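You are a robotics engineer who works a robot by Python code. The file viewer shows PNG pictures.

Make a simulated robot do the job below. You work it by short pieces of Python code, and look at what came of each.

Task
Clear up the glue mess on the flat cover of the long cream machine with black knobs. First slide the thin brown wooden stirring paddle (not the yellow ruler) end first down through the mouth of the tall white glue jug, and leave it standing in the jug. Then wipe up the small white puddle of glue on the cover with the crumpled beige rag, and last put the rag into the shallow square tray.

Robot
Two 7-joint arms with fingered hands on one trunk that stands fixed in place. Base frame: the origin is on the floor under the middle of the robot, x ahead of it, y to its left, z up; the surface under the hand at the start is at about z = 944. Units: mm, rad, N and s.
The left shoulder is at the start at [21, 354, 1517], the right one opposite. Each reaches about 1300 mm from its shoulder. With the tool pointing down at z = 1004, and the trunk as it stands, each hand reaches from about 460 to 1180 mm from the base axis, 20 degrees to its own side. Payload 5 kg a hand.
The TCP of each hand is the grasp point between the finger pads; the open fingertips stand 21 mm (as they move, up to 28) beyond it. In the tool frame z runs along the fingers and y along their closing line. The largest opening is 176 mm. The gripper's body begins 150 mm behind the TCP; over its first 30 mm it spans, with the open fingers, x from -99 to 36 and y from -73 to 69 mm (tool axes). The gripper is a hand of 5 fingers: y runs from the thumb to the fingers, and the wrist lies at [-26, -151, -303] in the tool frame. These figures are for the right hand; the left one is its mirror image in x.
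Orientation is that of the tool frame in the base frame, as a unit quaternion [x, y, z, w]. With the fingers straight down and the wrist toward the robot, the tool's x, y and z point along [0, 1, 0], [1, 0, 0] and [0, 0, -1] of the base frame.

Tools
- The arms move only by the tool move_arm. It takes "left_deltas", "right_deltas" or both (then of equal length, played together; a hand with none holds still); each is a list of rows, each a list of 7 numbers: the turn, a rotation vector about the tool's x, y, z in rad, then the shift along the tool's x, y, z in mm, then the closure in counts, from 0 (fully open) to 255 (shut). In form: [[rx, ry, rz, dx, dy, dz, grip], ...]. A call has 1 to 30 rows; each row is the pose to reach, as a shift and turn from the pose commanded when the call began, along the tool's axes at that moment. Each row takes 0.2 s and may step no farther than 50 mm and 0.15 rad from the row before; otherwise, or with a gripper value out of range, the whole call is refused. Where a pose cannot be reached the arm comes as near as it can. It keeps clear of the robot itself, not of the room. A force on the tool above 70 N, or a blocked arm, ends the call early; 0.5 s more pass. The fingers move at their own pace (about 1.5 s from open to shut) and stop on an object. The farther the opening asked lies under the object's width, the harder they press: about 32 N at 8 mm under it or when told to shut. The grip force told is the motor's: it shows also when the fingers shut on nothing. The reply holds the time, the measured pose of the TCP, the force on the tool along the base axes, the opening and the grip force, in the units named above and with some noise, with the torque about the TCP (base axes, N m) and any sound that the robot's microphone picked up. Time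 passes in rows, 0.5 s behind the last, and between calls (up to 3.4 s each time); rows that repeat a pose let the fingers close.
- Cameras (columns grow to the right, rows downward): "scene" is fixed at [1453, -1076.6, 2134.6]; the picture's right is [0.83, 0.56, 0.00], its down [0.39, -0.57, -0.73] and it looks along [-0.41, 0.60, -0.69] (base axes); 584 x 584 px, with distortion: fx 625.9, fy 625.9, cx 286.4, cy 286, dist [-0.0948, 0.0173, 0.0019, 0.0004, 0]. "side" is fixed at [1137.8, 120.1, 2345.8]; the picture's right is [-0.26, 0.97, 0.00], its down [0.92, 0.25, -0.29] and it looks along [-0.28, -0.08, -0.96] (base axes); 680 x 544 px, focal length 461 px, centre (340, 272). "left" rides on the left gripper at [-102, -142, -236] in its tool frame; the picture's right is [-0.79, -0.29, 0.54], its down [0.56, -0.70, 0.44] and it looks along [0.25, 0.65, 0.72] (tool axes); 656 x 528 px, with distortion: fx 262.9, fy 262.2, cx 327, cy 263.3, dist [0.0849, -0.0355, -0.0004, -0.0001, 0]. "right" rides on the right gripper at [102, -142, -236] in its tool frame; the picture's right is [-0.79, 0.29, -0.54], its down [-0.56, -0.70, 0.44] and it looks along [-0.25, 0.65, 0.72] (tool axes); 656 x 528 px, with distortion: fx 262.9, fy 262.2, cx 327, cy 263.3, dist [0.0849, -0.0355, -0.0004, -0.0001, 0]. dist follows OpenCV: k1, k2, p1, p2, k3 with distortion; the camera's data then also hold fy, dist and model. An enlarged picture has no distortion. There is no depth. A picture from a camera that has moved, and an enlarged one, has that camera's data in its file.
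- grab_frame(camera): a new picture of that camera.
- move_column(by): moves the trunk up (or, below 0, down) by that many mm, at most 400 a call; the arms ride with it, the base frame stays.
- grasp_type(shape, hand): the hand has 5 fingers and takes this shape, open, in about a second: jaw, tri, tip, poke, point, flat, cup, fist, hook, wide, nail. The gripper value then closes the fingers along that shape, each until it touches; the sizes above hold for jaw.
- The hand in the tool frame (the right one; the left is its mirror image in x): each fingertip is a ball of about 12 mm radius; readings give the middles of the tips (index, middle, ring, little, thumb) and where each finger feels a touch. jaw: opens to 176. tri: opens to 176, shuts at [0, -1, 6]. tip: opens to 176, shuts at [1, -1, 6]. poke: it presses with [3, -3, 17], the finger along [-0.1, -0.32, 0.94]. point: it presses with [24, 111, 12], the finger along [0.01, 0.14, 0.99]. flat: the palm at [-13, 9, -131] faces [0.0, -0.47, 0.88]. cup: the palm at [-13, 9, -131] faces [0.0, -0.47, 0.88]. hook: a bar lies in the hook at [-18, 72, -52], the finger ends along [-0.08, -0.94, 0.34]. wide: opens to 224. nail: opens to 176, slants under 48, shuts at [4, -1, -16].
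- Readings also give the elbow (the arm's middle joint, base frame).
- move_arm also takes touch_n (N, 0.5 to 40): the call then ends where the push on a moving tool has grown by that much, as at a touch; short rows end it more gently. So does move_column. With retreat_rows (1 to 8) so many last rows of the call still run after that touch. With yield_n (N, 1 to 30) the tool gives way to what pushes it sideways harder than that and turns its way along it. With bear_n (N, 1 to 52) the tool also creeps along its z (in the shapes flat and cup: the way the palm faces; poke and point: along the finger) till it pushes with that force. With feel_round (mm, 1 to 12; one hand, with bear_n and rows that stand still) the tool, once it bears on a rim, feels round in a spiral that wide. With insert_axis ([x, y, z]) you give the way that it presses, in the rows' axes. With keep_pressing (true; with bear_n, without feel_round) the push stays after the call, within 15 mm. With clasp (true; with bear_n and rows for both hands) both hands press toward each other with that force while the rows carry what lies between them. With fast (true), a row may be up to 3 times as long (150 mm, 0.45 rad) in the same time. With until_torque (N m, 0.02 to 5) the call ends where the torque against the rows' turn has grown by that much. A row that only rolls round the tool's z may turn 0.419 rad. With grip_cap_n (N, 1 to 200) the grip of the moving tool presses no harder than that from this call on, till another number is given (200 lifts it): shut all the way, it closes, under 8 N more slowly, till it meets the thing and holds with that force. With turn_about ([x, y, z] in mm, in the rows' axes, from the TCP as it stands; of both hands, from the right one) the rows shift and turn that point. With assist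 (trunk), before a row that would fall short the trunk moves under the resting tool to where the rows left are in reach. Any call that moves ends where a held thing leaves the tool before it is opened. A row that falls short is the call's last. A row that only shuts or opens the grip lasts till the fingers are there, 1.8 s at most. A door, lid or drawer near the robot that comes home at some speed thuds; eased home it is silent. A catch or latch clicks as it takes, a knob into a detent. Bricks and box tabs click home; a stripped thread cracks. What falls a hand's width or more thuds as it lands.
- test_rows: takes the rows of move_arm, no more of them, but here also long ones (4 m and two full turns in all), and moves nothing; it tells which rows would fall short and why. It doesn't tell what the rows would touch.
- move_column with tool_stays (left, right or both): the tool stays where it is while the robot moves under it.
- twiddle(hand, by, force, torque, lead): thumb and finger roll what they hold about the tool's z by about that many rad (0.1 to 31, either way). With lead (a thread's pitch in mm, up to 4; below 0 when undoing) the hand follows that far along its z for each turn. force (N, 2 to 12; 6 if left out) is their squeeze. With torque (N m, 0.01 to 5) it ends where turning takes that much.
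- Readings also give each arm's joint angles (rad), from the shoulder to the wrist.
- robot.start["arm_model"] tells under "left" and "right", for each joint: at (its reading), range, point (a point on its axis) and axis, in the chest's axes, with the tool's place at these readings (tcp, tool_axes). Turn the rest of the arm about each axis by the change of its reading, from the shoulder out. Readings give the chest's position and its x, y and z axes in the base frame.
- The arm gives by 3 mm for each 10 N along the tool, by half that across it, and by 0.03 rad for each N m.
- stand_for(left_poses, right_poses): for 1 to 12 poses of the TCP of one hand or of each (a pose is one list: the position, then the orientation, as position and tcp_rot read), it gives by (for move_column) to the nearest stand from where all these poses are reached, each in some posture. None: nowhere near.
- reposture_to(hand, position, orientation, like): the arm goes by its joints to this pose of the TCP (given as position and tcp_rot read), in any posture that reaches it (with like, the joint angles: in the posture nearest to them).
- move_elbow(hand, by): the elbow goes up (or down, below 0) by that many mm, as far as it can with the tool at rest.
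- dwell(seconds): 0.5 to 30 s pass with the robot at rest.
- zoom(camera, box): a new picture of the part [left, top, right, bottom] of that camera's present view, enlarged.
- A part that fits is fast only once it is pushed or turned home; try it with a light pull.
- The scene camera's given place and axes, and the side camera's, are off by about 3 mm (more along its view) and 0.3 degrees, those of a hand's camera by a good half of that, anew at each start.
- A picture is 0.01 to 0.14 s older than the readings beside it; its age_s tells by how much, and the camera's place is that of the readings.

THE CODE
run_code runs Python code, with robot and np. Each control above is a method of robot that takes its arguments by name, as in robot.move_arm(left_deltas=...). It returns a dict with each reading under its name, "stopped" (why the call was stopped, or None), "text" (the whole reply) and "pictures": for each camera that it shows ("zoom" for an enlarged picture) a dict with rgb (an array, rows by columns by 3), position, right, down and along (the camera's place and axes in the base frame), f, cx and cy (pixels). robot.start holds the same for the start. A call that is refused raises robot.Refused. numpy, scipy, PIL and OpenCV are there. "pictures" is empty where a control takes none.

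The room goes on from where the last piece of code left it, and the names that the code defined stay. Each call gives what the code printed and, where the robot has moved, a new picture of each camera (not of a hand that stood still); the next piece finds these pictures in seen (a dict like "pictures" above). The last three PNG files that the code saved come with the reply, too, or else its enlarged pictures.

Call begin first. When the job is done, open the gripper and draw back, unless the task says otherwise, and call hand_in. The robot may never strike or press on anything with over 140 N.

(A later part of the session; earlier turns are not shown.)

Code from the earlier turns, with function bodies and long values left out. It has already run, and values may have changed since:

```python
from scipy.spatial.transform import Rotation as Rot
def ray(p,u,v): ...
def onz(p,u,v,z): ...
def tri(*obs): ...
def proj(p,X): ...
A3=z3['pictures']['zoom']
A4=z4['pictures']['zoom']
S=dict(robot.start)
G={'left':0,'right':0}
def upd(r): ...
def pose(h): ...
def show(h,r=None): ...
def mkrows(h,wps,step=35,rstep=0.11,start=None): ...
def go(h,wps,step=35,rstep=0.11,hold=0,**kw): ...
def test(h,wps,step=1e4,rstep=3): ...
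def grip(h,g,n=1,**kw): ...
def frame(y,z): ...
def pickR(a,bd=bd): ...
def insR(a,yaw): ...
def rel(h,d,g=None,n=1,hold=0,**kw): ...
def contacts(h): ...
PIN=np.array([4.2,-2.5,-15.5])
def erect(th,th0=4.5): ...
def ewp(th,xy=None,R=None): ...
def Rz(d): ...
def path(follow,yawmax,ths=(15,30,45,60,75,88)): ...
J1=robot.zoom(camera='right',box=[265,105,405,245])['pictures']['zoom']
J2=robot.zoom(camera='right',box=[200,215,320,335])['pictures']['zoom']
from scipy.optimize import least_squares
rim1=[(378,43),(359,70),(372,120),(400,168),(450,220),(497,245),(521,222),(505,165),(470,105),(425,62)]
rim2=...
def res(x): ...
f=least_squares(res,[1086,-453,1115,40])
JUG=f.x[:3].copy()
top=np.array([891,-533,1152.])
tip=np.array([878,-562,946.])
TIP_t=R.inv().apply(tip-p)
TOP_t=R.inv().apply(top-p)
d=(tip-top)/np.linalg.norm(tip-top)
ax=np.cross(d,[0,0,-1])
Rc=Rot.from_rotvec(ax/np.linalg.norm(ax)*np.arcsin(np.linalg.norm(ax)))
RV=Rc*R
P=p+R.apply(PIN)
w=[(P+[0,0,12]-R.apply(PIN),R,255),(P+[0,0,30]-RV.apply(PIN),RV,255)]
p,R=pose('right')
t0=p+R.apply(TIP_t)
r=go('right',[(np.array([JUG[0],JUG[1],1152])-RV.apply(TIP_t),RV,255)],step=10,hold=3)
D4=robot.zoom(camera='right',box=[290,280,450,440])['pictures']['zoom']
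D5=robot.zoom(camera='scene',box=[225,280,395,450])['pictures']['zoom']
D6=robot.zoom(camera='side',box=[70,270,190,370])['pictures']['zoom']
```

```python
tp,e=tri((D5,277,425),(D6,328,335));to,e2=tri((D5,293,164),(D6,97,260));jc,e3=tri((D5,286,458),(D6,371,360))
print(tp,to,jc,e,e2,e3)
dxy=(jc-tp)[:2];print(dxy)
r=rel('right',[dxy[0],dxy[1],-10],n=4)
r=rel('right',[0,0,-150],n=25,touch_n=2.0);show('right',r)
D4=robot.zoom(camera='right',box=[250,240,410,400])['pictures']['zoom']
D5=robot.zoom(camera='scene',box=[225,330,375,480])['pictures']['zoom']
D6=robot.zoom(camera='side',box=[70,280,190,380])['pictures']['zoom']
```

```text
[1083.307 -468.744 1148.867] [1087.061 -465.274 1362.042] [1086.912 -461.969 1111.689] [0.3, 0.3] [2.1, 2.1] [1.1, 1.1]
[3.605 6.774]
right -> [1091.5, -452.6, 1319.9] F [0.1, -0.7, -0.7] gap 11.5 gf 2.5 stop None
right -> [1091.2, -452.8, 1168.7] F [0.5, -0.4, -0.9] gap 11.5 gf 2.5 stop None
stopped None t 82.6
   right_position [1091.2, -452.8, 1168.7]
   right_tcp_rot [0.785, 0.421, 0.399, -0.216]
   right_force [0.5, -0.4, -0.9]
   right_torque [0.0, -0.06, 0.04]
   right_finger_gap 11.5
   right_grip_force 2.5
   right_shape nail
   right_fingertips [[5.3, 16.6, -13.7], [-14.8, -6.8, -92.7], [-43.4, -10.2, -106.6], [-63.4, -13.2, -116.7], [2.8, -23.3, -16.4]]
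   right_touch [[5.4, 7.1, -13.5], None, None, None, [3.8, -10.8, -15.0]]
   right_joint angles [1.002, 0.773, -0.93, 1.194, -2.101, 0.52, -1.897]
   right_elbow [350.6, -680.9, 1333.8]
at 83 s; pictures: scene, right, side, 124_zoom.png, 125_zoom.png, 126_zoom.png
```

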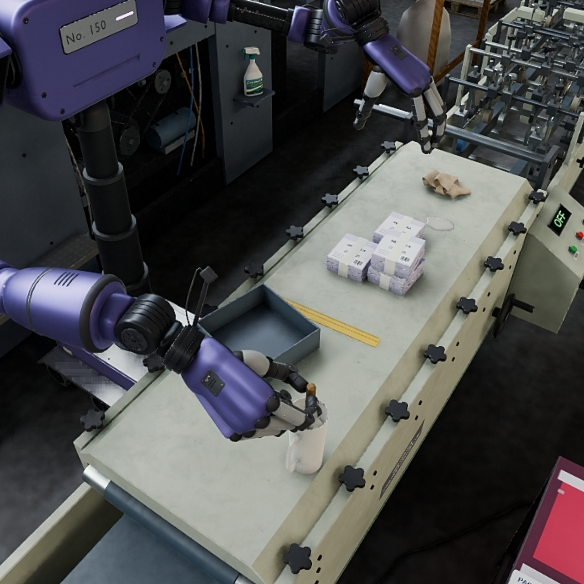

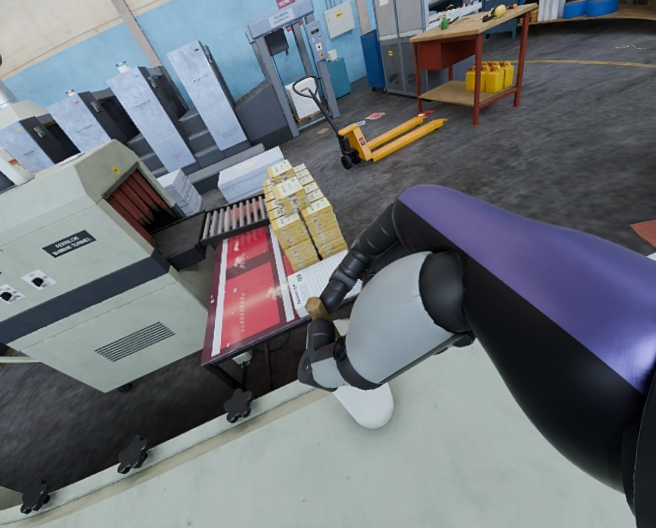

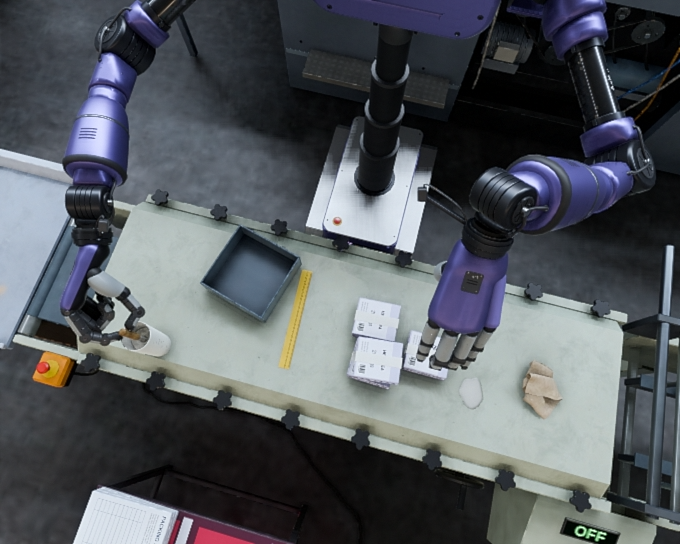

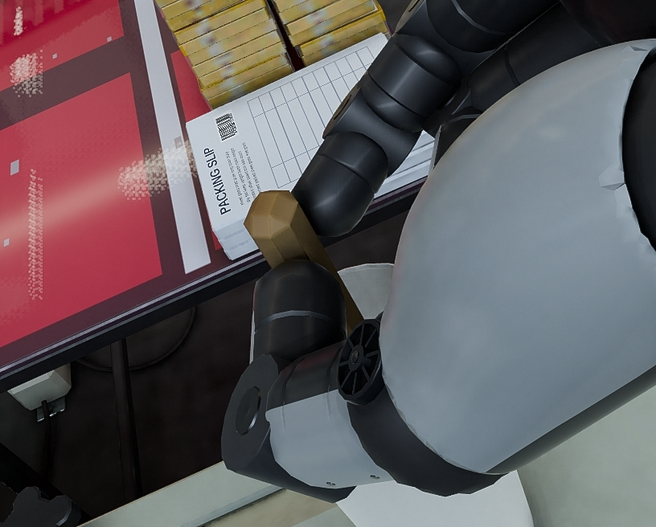

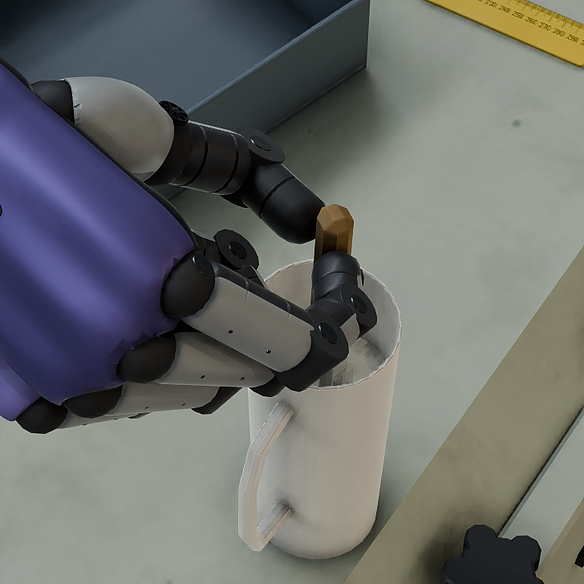

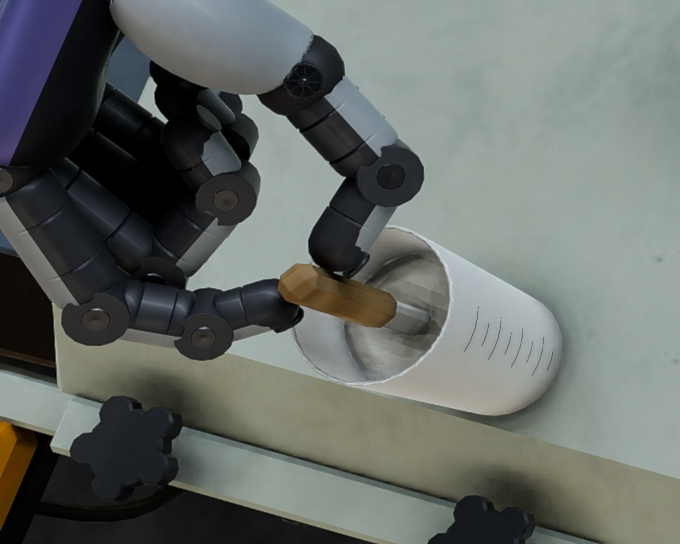

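```python
for a,b in [((470,275),(372,147)),((521,329),(445,115)),((492,385),(488,155)),((412,437),(510,228)),((354,449),(502,285))]:
    X,e=tri((J1,*a),(J2,*b));print(X,X[:2]-JUG[:2],np.linalg.norm(X[:2]-JUG[:2]),e)
p,R=pose('right')
print(p+R.apply(S['right_fingertips'])-[JUG[0],JUG[1],42])
for k in [(-19,55,-45),(-48,55,-50),(-78,52,-62),(-48,10,-62),(-75,12,-78)]:
    print(k,p+R.apply(k)-[JUG[0],JUG[1],42],proj(D5,p+R.apply(k)+[4,-9,-3]))
for yw in [-15,-25]:
    R2=Rz(yw)*R;P=p+R.apply(TIP_t)
    print(robot.test_rows(right_deltas=mkrows('right',[(P-R2.apply(TIP_t),R2),(P-[0,0,45]-R2.apply(TIP_t),R2)],1e4,3))['text'])
```

```text
[1084.343 -495.958 1092.537] [  2.787 -39.922] 40.018750101835195 [0.7, 0.7]
[1093.124 -525.693 1090.384] [ 11.568 -69.657] 70.61086951937088 [0.8, 0.8]
[1089.799 -536.616 1068.007] [  8.243 -80.58 ] 81.00056816985264 [0.9, 0.9]
[1093.702 -536.219 1023.101] [ 12.146 -80.183] 81.09741269763701 [0.2, 0.2]
[1085.527 -524.542 1001.539] [  3.971 -68.505] 68.62017326341832 [1.3, 1.3]
[[  19.124  -12.589 1138.99 ]
 [ -42.1    -62.869 1169.259]
 [ -60.461  -84.366 1154.31 ]
 [ -73.989  -99.312 1144.081]
 [ -16.167    6.386 1138.682]]
(-19, 55, -45) [  29.283  -66.807 1137.618] [[298.697 375.704]]
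(-48, 55, -50) [  17.586  -84.364 1117.102] [[256.635 414.92 ]]
(-78, 52, -62) [  -0.054 -105.482 1099.902] [[200.515 448.958]]
(-48, 10, -62) [ -25.278  -67.635 1124.3  ] [[202.111 338.052]]
(-75, 12, -78) [ -39.548  -92.748 1111.863] [[147.933 375.412]]
every row is in reach
right fingertips at the last pose, as now bent (base frame): [[1096.0, -472.0, 1137.0], [1024.0, -505.0, 1167.0], [1000.0, -520.0, 1152.0], [983.0, -531.0, 1142.0], [1067.0, -444.0, 1136.0]]
every row is in reach
right fingertips at the last pose, as now bent (base frame): [[1092.0, -473.0, 1137.0], [1016.0, -493.0, 1167.0], [989.0, -505.0, 1152.0], [971.0, -512.0, 1142.0], [1069.0, -441.0, 1136.0]]
at 83 s; pictures: scene, side
```

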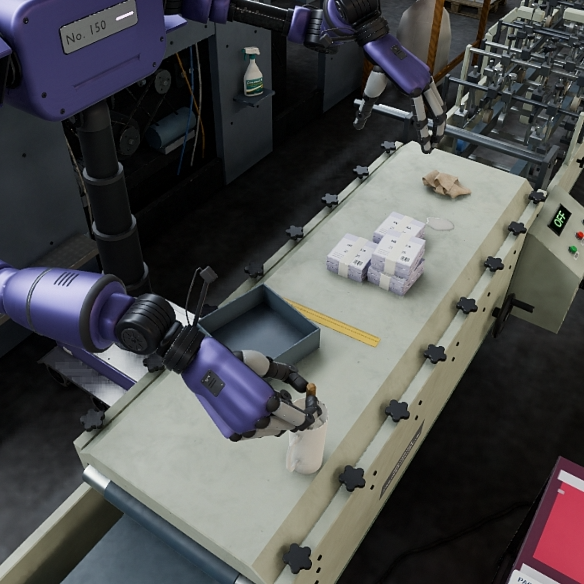

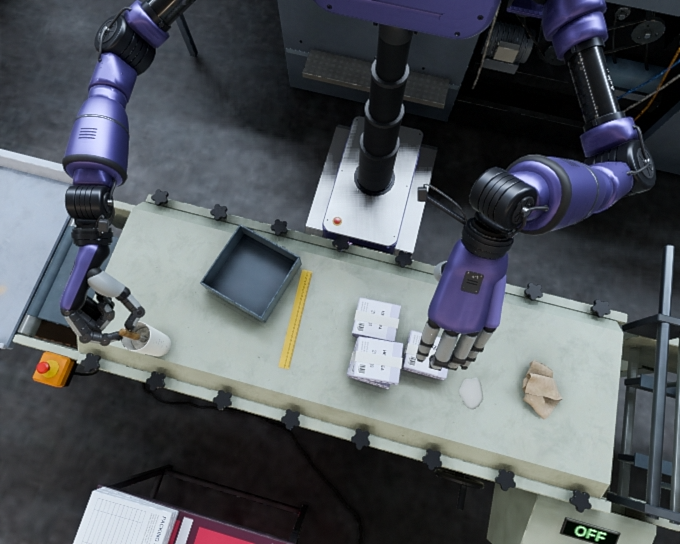

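```python
r=rel('right',[0,0,-25],n=8,touch_n=1.5)
r=rel('right',[0,0,-24],n=16,touch_n=1.5);show('right',r)
p,R=pose('right');print('tip',p+R.apply(TIP_t))
D4=robot.zoom(camera='right',box=[285,275,405,405])['pictures']['zoom']
D5=robot.zoom(camera='scene',box=[225,330,375,480])['pictures']['zoom']
D6=robot.zoom(camera='side',box=[70,280,190,380])['pictures']['zoom']
```

```text
right -> [1090.9, -453.8, 1143.4] F [0.3, -0.4, -0.6] gap 11.5 gf 2.6 stop None
right -> [1089.8, -451.8, 1125.3] F [0.2, -0.6, -0.4] gap 11.6 gf 3.3 stop stopped in row 16 (right hand): the force on the tool changed by as much as was asked; the commanded pose now lies on the row's line, as far along as the tool got
stopped stopped in row 16 (right hand): the force on the tool changed by as much as was asked; the commanded pose now lies on the row's line, as far along as the tool got t 88.5
   right_position [1089.8, -451.8, 1125.3]
   right_tcp_rot [0.785, 0.421, 0.399, -0.216]
   right_force [0.2, -0.6, -0.4]
   right_torque [-0.03, 0.01, 0.0]
   right_finger_gap 11.6
   right_grip_force 3.3
   right_shape nail
   right_fingertips [[5.3, 16.6, -13.7], [-14.8, -6.8, -92.7], [-43.4, -10.2, -106.6], [-63.4, -13.2, -116.7], [2.8, -23.3, -16.4]]
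   right_touch [[5.5, 6.9, -14.2], None, None, None, [3.7, -11.5, -14.9]]
   right_joint angles [0.967, 0.75, -0.941, 1.145, -2.091, 0.461, -1.929]
   right_elbow [351.1, -672.7, 1319.6]
tip [1083.961 -450.158  948.99 ]
at 88 s; pictures: scene, right, side, 133_zoom.png, 134_zoom.png, 135_zoom.png
```

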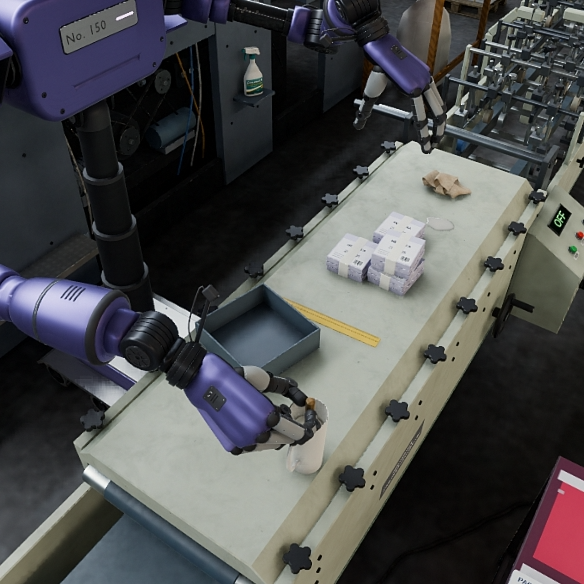

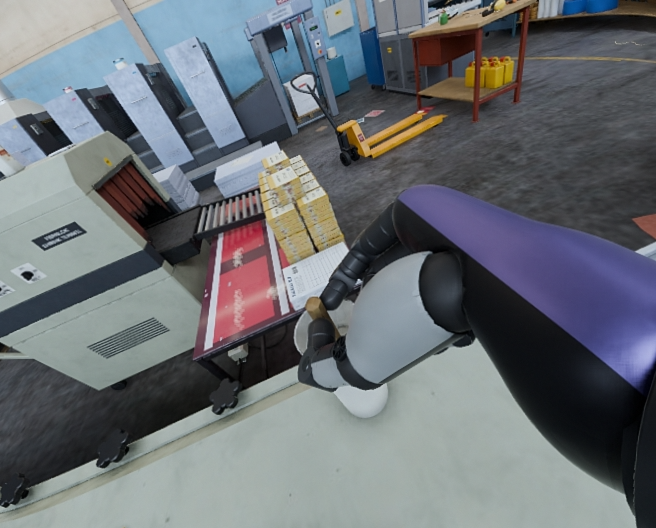

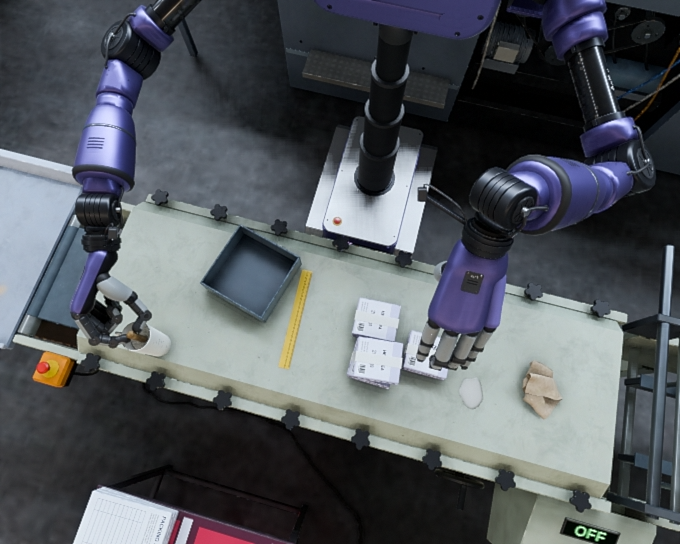

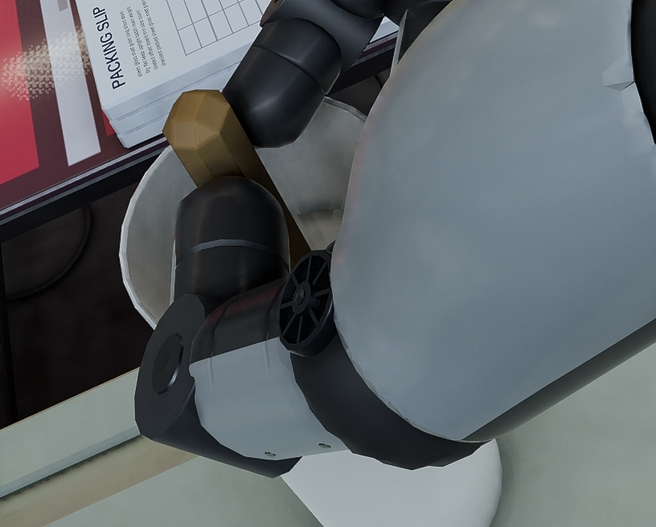

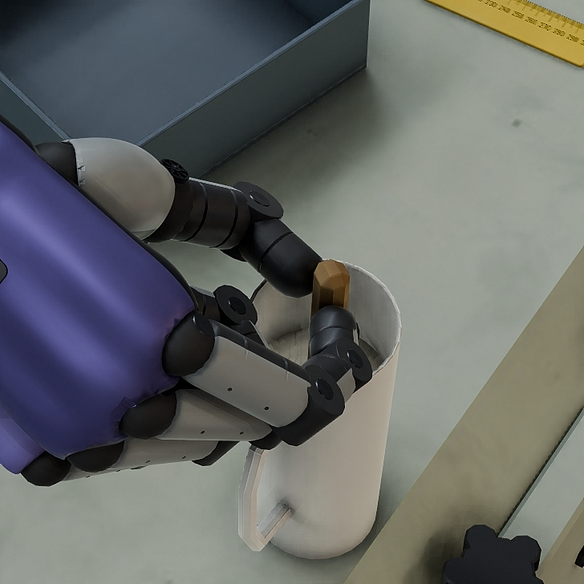

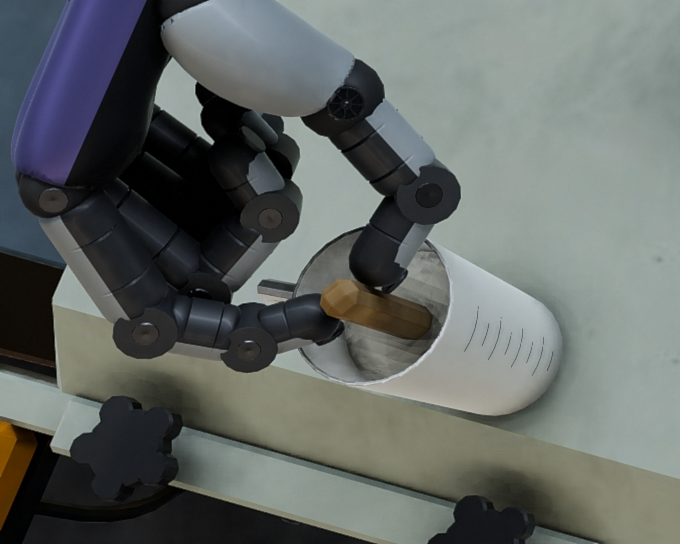

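```python
r=rel('right',[4.5,9,0],n=4)
for g in [235,220,205]:
    r=grip('right',g,2)
show('right',r)
r=rel('right',[-3,-6,50],n=10);show('right',r)
D5=robot.zoom(camera='scene',box=[225,330,375,480])['pictures']['zoom']
D6=robot.zoom(camera='side',box=[70,280,190,380])['pictures']['zoom']
```

```text
right -> [1096.5, -442.7, 1125.0] F [0.0, 0.5, 0.1] gap 11.6 gf 3.4 stop None
stopped None t 96.7
   right_position [1096.2, -443.0, 1124.7]
   right_tcp_rot [0.785, 0.422, 0.399, -0.215]
   right_force [0.0, 0.1, -0.2]
   right_mean force [0.0, 0.15, -0.1]
   right_torque [-0.02, 0.01, 0.05]
   right_finger_gap 30.2
   right_grip_force 0.0
   right_shape nail
   right_fingertips [[3.6, 30.0, -13.4], [-15.2, -6.3, -81.9], [-43.7, -12.0, -97.2], [-62.9, -14.8, -107.6], [2.8, -31.0, -16.7]]
   right_joint angles [0.97, 0.735, -0.941, 1.138, -2.112, 0.463, -1.913]
   right_elbow [356.7, -663.7, 1314.3]
right -> [1094.4, -448.3, 1173.5] F [0.2, 0.7, 0.0] gap 30.3 gf 0.0 stop None
stopped None t 99.3
   right_position [1094.4, -448.3, 1173.5]
   right_tcp_rot [0.786, 0.421, 0.399, -0.214]
   right_force [0.2, 0.7, 0.0]
   right_torque [-0.02, 0.0, 0.01]
   right_finger_gap 30.3
   right_grip_force 0.0
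   right_shape nail
   right_fingertips [[3.6, 30.0, -13.4], [-15.2, -6.3, -81.9], [-43.7, -12.0, -97.2], [-62.9, -14.8, -107.6], [2.8, -31.0, -16.7]]
   right_joint angles [1.012, 0.77, -0.935, 1.194, -2.11, 0.529, -1.883]
   right_elbow [350.1, -681.8, 1335.9]
at 99 s; pictures: scene, right, side, 142_zoom.png, 143_zoom.png
```

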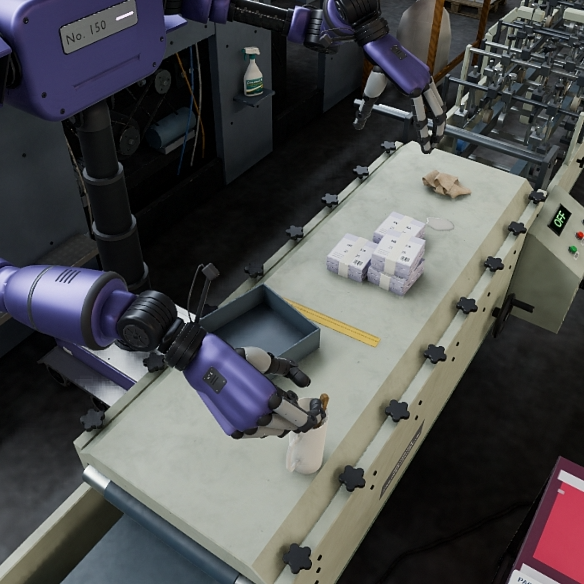

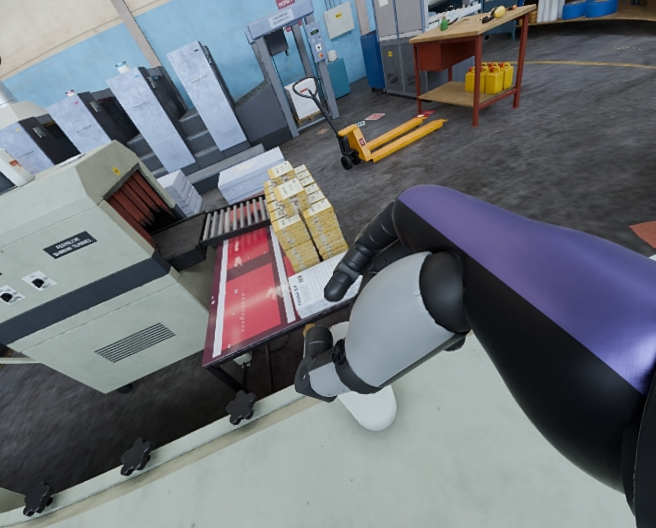

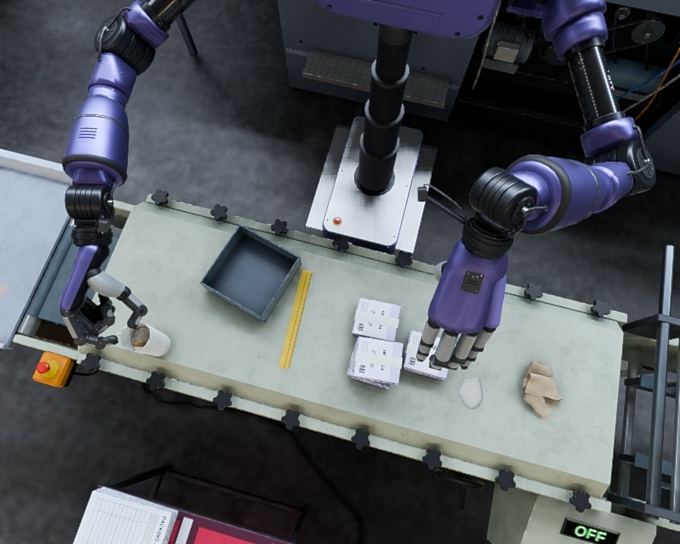

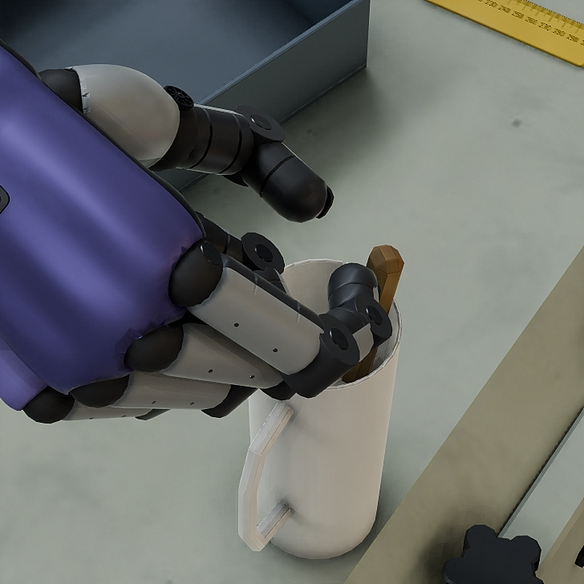

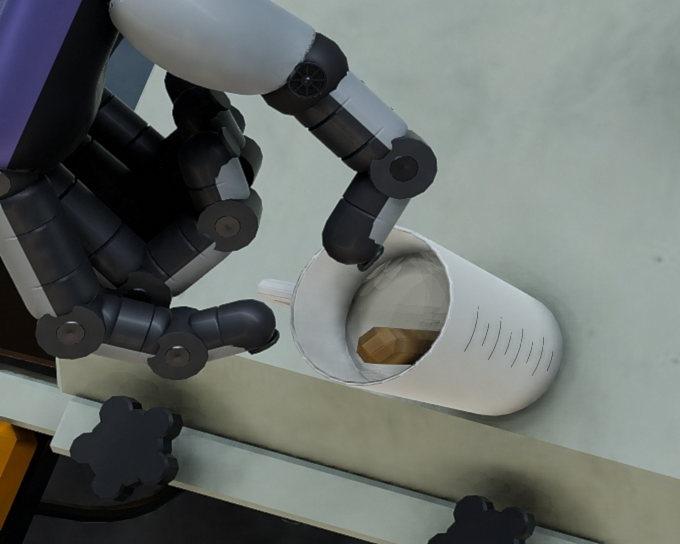

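```python
p,R=pose('right')
r=go('right',[(p+[-20,-20,120],R,205),([720,-640,1400],Rz(-25)*frame([1,0,0],[0,0,-1])*Rot.from_rotvec([0,0.5,0]),205)],step=30)
RD=frame([1,0,0],[0,0,-1])
r=go('left',[([900,640,1230],RD,0)],step=30,hold=2);show('left',r)
```

```text
right -> [721.1, -641.4, 1400.3] F [0.7, -0.5, -0.2] gap 30.3 gf 0.1 stop None
left -> [897.2, 639.3, 1233.9] F [-0.3, 0.8, -0.3] gap 175.5 gf 0.1 stop None
stopped None t 107.8
   left_position [897.2, 639.3, 1233.9]
   left_tcp_rot [0.707, 0.707, 0.001, -0.002]
   left_force [-0.3, 0.8, -0.3]
   left_mean force [-0.2, 0.26, -0.08]
   left_torque [-0.01, -0.02, 0.02]
   left_finger_gap 175.5
   left_grip_force 0.1
   left_shape jaw
   left_fingertips [[-11.1, 100.1, 5.5], [19.1, 100.1, 6.8], [47.6, 101.4, -0.3], [75.1, 97.9, -32.3], [0.1, -101.1, 3.8]]
   left_joint angles [1.044, 0.963, -0.688, 1.44, 1.025, -1.307, 0.264]
   left_elbow [298.2, 753.5, 1390.2]
at 108 s; pictures: scene, right, left, side
```

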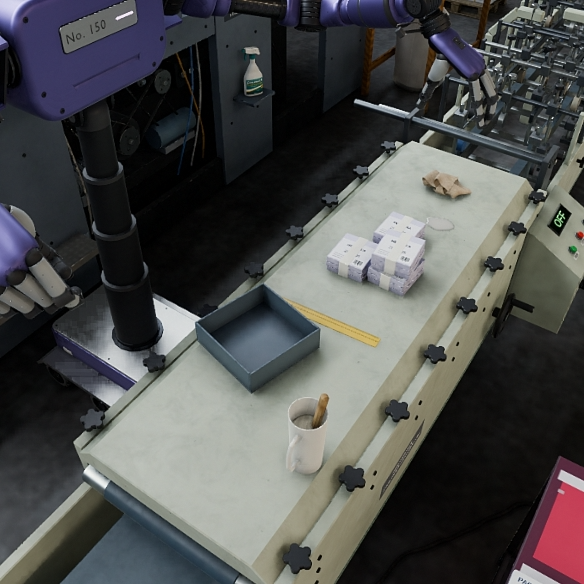

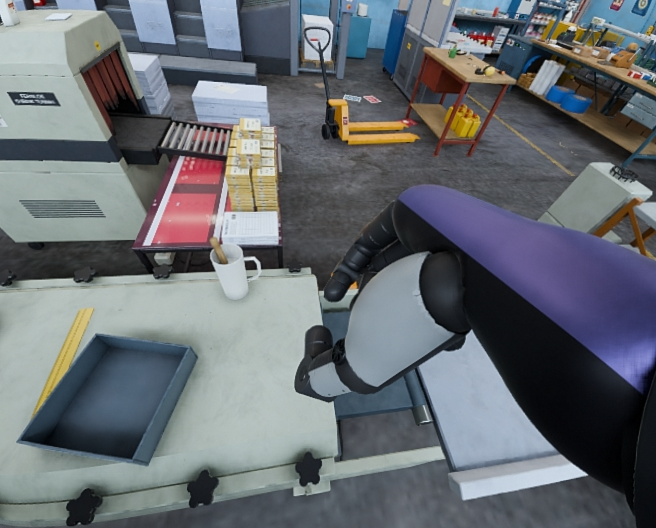

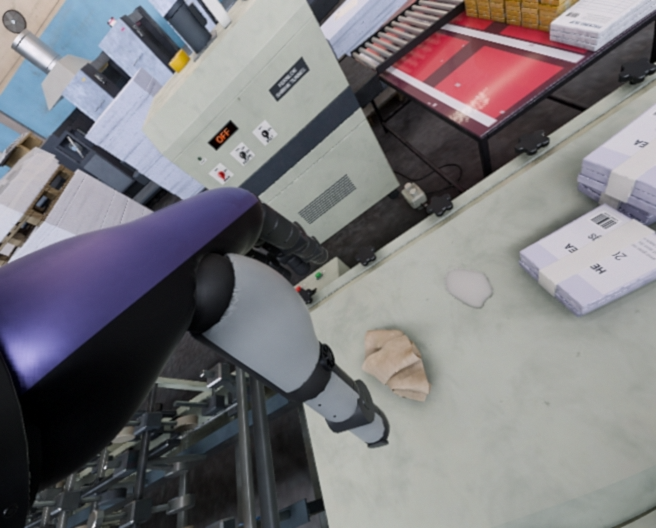

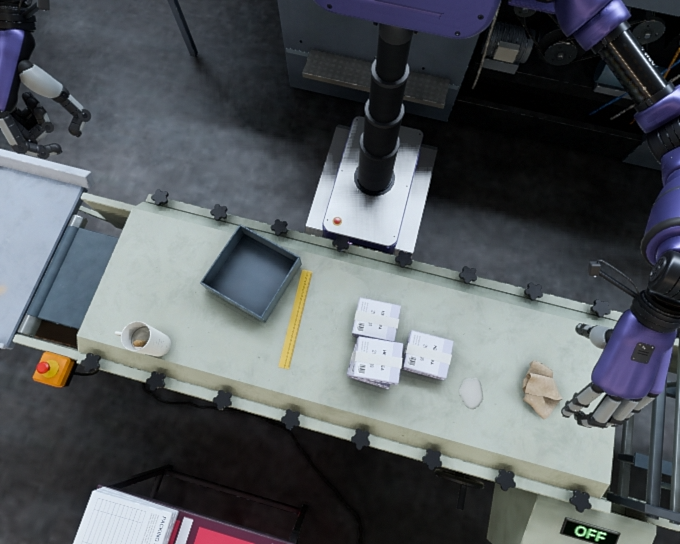

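```python
L0=seen['left']
L1=robot.zoom(camera='left',box=[345,310,450,415])['pictures']['zoom']
L2=robot.zoom(camera='left',box=[430,195,610,335])['pictures']['zoom']
L3=robot.zoom(camera='side',box=[340,290,500,420])['pictures']['zoom']
```

```text
at 108 s; pictures: 148_zoom.png, 149_zoom.png, 150_zoom.png
```

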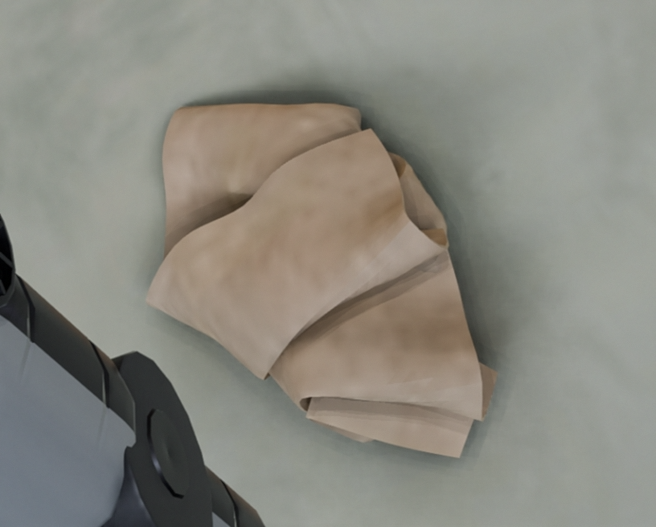

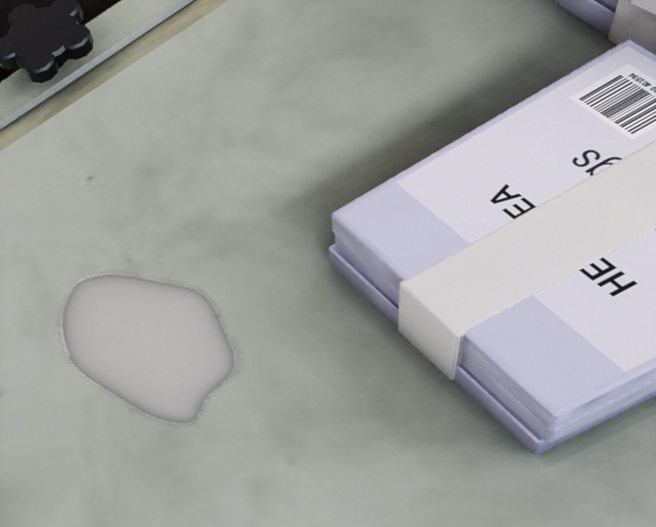

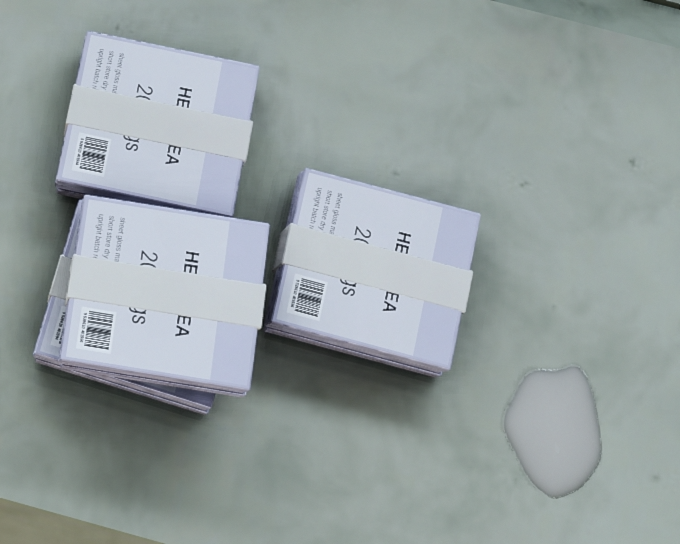

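```python
PUD=np.array([onz(L2,*uv,944.5) for uv in [(62,320),(75,283),(115,274),(195,290),(222,320),(233,365),(205,400),(195,423),(150,415),(100,385),(70,360)]])
print(PUD,PUD.mean(0))
print('bundle base',onz(L2,329,257,944),onz(L2,538,453,944))
print('bundle top',tri((L2,332,213),(L3,450,371)),tri((L2,557,417),(L3,480,213)))
print('spot',onz(L2,89,178,944),onz(L3,656,477,944),onz(A4,418,450,944))
print('cover edge',onz(L2,0,150,944),onz(L2,225,0,944))
for n,a,b,c in [('tip',(175,112),(495,405),(452,240)),('p',(359,110),(399,316),(370,264)),('p',(147,301),(578,312),(391,169)),('flap',(371,129),(410,285),(349,231)),('top',(445,248),(425,197),(295,180)),('back',(482,420),(450,135),(237,174)),('c',(265,378),(535,218),None),('c',(303,402),(535,187),None)]:
    X,e=tri((L1,*a),(A4,*c)) if c else tri((L1,*a),(A3,*b))
    print(n,X,e,tri((L1,*a),(A3,*b)),onz(L1,*a,950))
for uv in [(460,457),(496,372),(362,441),(307,417),(400,157),(445,220)]:
    print(uv,onz(L1,*uv,950))
```

```text
[[1010.803  507.479  944.5  ]
 [1025.255  490.528  944.5  ]
 [1017.687  472.002  944.5  ]
 [ 987.704  447.875  944.5  ]
 [ 967.467  447.975  944.5  ]
 [ 945.764  457.965  944.5  ]
 [ 937.777  477.932  944.5  ]
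 [ 930.641  488.079  944.5  ]
 [ 944.313  501.981  944.5  ]
 [ 969.772  512.131  944.5  ]
 [ 989.304  516.509  944.5  ]] [975.135 483.678 944.5  ]
bundle base [968.297 393.221 944.   ] [855.36  392.941 944.   ]
bundle top (array([966.2  , 390.953, 988.756]), [0.6, 0.6]) (array([854.002, 390.688, 987.583]), [1.0, 1.0])
spot [1075.947  449.394  944.   ] [993.976 552.477 944.   ] [1075.612  429.684  944.   ]
cover edge [1125.372  476.071  944.   ] [1126.193  332.279  944.   ]
tip [998.792 699.805 934.671] [6.1, 6.1] (array([999.994, 698.925, 942.446]), [2.4, 2.4]) [997.271 699.097 950.   ]
p [960.299 629.618 936.819] [4.2, 4.2] (array([961.276, 629.885, 942.914]), [1.1, 1.1]) [958.956 629.677 950.   ]
p [929.309 737.939 950.918] [5.3, 5.3] (array([930.836, 736.109, 958.435]), [2.3, 2.3]) [934.305 741.911 950.   ]
flap [941.315 624.377 962.207] [4.6, 4.6] (array([943.412, 625.214, 966.666]), [1.0, 1.0]) [950.158 629.102 950.   ]
top [889.394 620.119 988.104] [0.8, 0.8] (array([889.265, 619.57 , 984.967]), [0.7, 0.7]) [899.389 626.141 950.   ]
back [840.628 639.014 965.418] [2.4, 2.4] (array([842.086, 638.59 , 964.175]), [2.0, 2.0]) [845.478 643.363 950.   ]
c [881.981 697.767 972.017] [3.8, 3.8] (array([881.981, 697.767, 972.017]), [3.8, 3.8]) [888.741 708.866 950.   ]
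c [865.807 685.262 990.047] [1.4, 1.4] (array([865.807, 685.262, 990.047]), [1.4, 1.4]) [875.634 699.068 950.   ]
(460, 457) [838.526 655.965 950.   ]
(496, 372) [856.513 631.31  950.   ]
(362, 441) [855.898 684.942 950.   ]
(307, 417) [870.639 699.977 950.   ]
(400, 157) [935.486 624.478 950.   ]
(445, 220) [907.865 621.182 950.   ]
at 108 s; pictures: none, as the robot has not moved
```

```python
RG=Rz(5)*RD
r=go('left',[([912,657,1100],RG,100),([912,657,1030],RG,100)],step=20,hold=1)
print(r['left_fingertips'])
r=rel('left',[0,0,-68],n=23,touch_n=4);show('left',r)
M1=robot.zoom(camera='scene',box=[385,115,505,235])['pictures']['zoom']
M2=robot.zoom(camera='left',box=[250,220,470,440])['pictures']['zoom']
```

```text
left -> [912.0, 657.6, 1029.0] F [0.4, 0.4, 0.6] gap 107.0 gf 0.0 stop None
[[-9.8, 65.9, 7.9], [17.9, 65.8, 7.1], [48.3, 66.7, -0.7], [73.9, 71.7, -21.5], [-1.0, -66.8, 5.4]]
left -> [912.3, 656.0, 966.4] F [-0.1, -0.4, 2.0] gap 107.0 gf 0.0 stop stopped in row 23 (left hand): the force on the tool changed by as much as was asked; the commanded pose now lies on the row's line, as far along as the tool got
stopped stopped in row 23 (left hand): the force on the tool changed by as much as was asked; the commanded pose now lies on the row's line, as far along as the tool got t 115.9
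   left_position [912.3, 656.0, 966.4]
   left_tcp_rot [0.675, 0.737, 0.003, 0.004]
   left_force [-0.1, -0.4, 2.0]
   left_torque [0.07, -0.05, -0.01]
   left_finger_gap 107.0
   left_grip_force 0.0
   left_shape jaw
   left_fingertips [[-9.8, 65.9, 7.9], [17.9, 65.8, 7.1], [48.3, 66.7, -0.7], [73.9, 71.7, -21.5], [-1.0, -66.8, 5.4]]
   left_joint angles [0.784, 0.873, -0.75, 1.258, 0.864, -0.925, 0.34]
   left_elbow [279.8, 719.5, 1296.6]
at 116 s; pictures: scene, left, side, 153_zoom.png, 154_zoom.png
```

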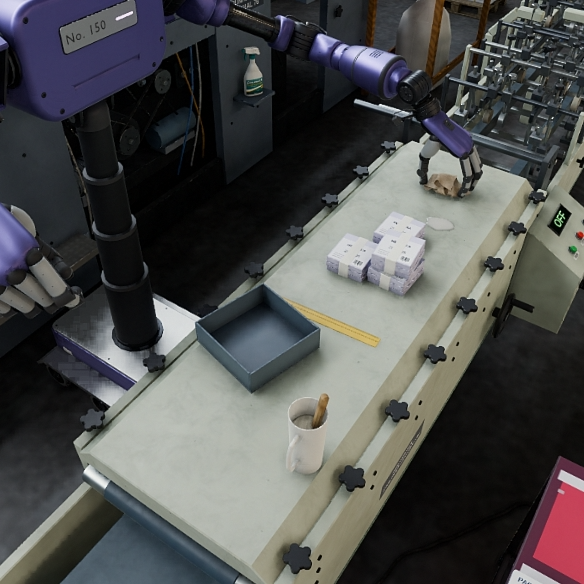

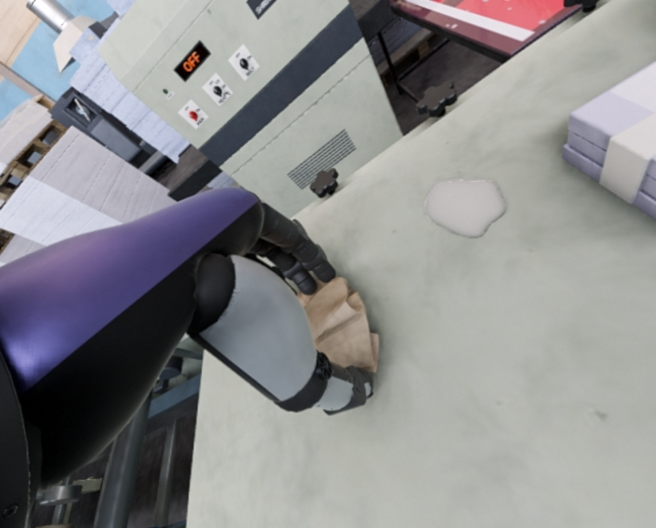

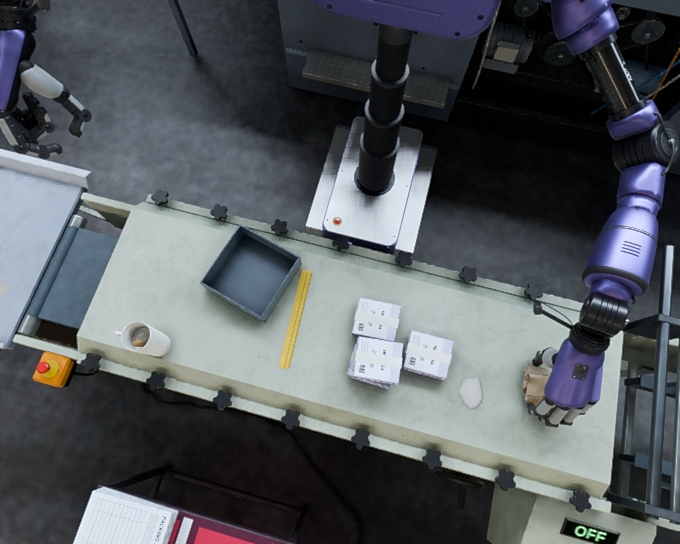

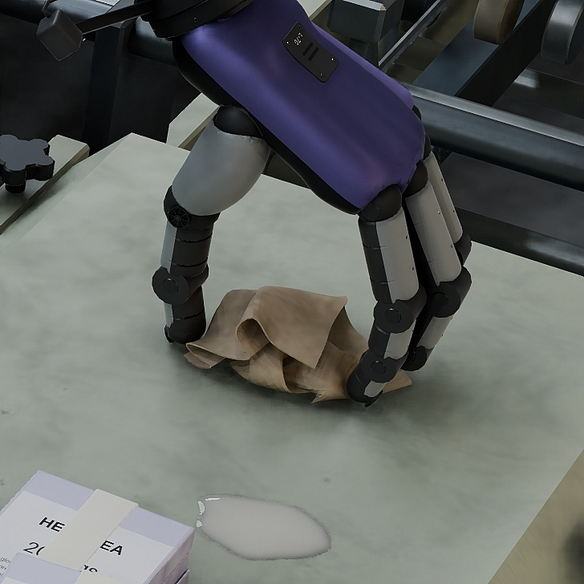

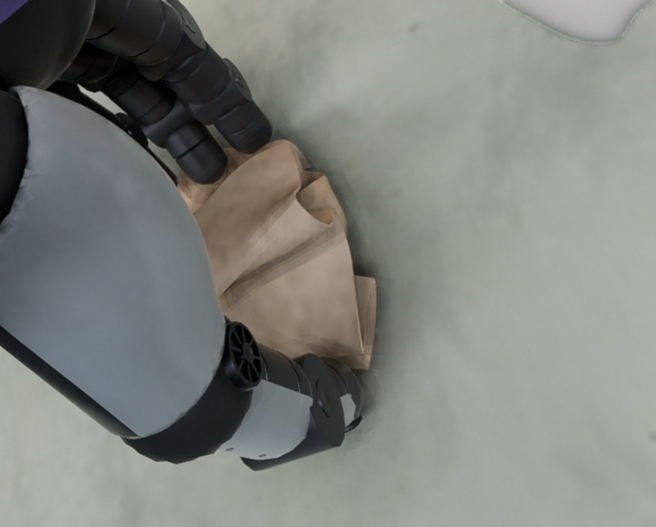

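```python
r=rel('left',[0,0,5],n=1)
rows=[[0,0,0,0,0,0,g] for g in np.linspace(110,255,12)]+[[0,0,0,0,0,0,255]]*3
r=upd(robot.move_arm(left_deltas=rows));G['left']=255;show('left',r)
M1=robot.zoom(camera='scene',box=[395,130,495,230])['pictures']['zoom']
M2=robot.zoom(camera='left',box=[270,240,430,400])['pictures']['zoom']
M3=robot.zoom(camera='side',box=[490,340,600,440])['pictures']['zoom']
```

```text
left -> [910.6, 656.5, 972.3] F [-0.2, 0.4, -0.3] gap 107.0 gf 0.0 stop None
stopped None t 121.3
   left_position [911.8, 657.0, 971.4]
   left_tcp_rot [0.675, 0.738, -0.001, 0.002]
   left_force [-0.5, 0.6, 1.4]
   left_mean force [-0.08, 0.02, 0.58]
   left_torque [-0.04, 0.0, -0.01]
   left_finger_gap 16.1
   left_grip_force 32.0
   left_shape jaw
   left_fingertips [[-10.7, 18.6, 6.5], [18.4, 19.8, 5.7], [47.5, 17.1, 1.5], [74.6, 18.8, -20.3], [-1.4, -9.9, 1.7]]
   left_joint angles [0.794, 0.873, -0.747, 1.253, 0.88, -0.941, 0.328]
   left_elbow [279.8, 723.7, 1300.2]
at 121 s; pictures: scene, left, side, 158_zoom.png, 159_zoom.png, 160_zoom.png
```

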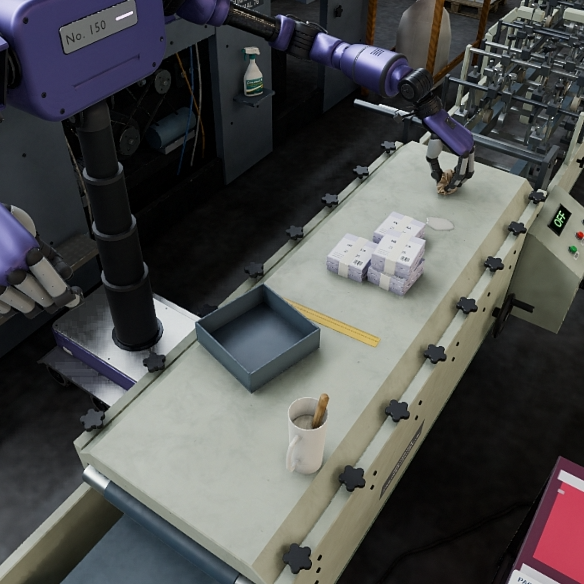

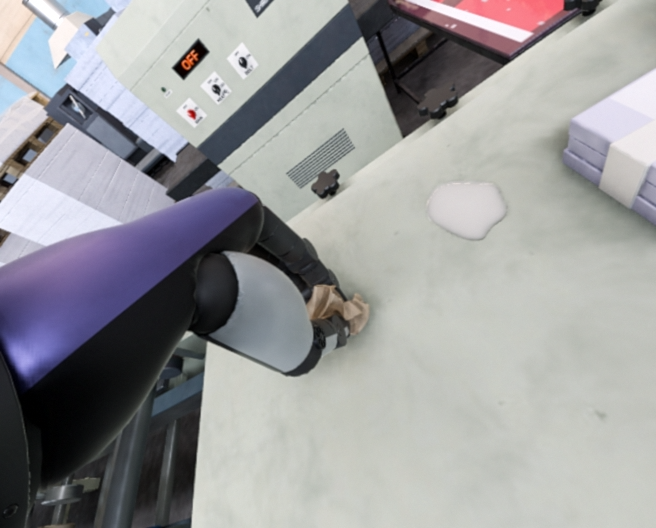

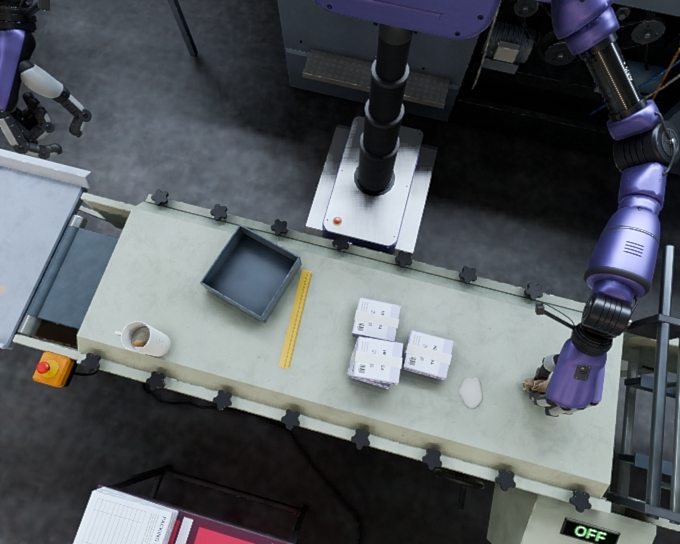

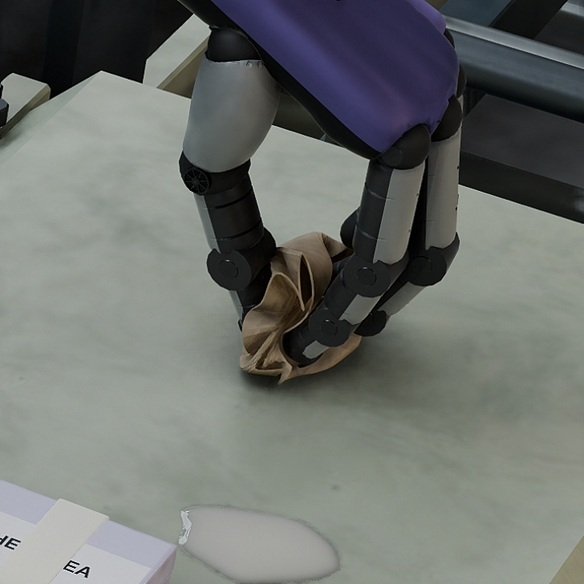

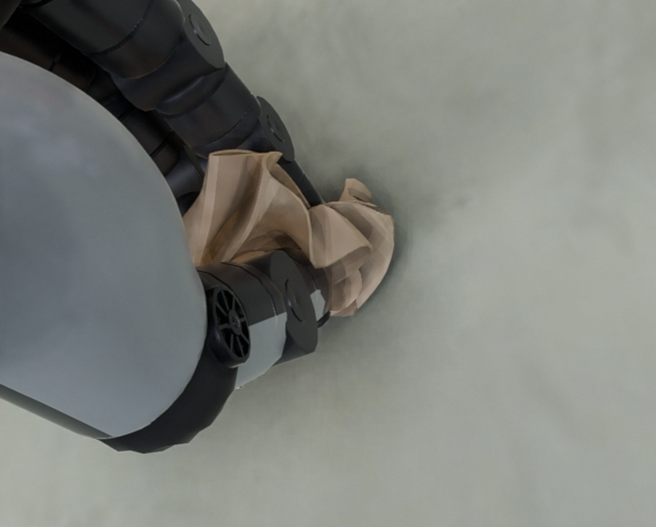

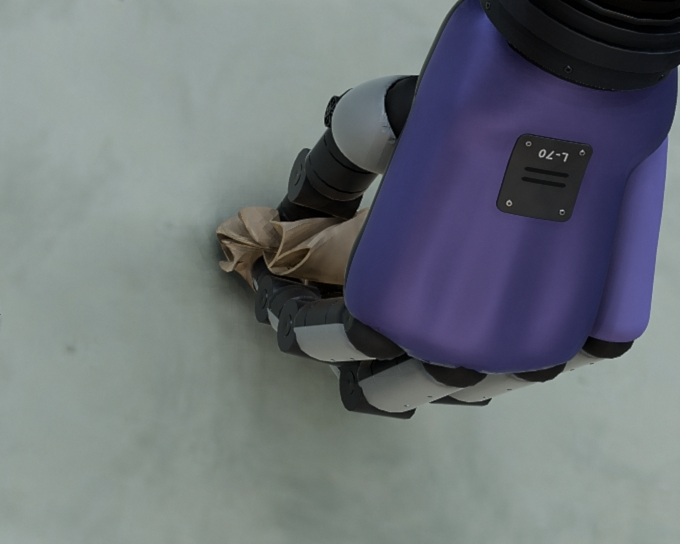

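```python
r=rel('left',[0,0,50],n=6)
r=go('left',[([965,530,1030],RG,255)],step=20,hold=2);show('left',r)
M1=robot.zoom(camera='scene',box=[385,150,485,250])['pictures']['zoom']
M2=robot.zoom(camera='left',box=[280,250,440,410])['pictures']['zoom']
M3=robot.zoom(camera='right',box=[0,200,120,320])['pictures']['zoom']
```

```text
left -> [912.6, 655.1, 1021.4] F [0.5, 0.5, -0.4] gap 14.2 gf 31.9 stop None
left -> [963.3, 532.9, 1030.3] F [0.1, 0.3, -0.7] gap 14.2 gf 32.3 stop None
stopped None t 125.2
   left_position [963.3, 532.9, 1030.3]
   left_tcp_rot [0.678, 0.735, 0.002, 0.001]
   left_force [0.1, 0.3, -0.7]
   left_mean force [0.26, -0.4, -0.27]
   left_torque [-0.08, -0.01, -0.02]
   left_finger_gap 14.2
   left_grip_force 32.3
   left_shape jaw
   left_fingertips [[-11.1, 18.3, 6.9], [18.4, 19.8, 5.7], [48.6, 16.1, 1.2], [73.6, 17.4, -20.7], [-1.4, -9.9, 1.7]]
   left_joint angles [0.92, 0.724, -0.791, 1.283, 0.745, -1.096, 0.463]
   left_elbow [346.4, 668.3, 1301.9]
at 125 s; pictures: scene, left, side, 164_zoom.png, 165_zoom.png, 166_zoom.png
```

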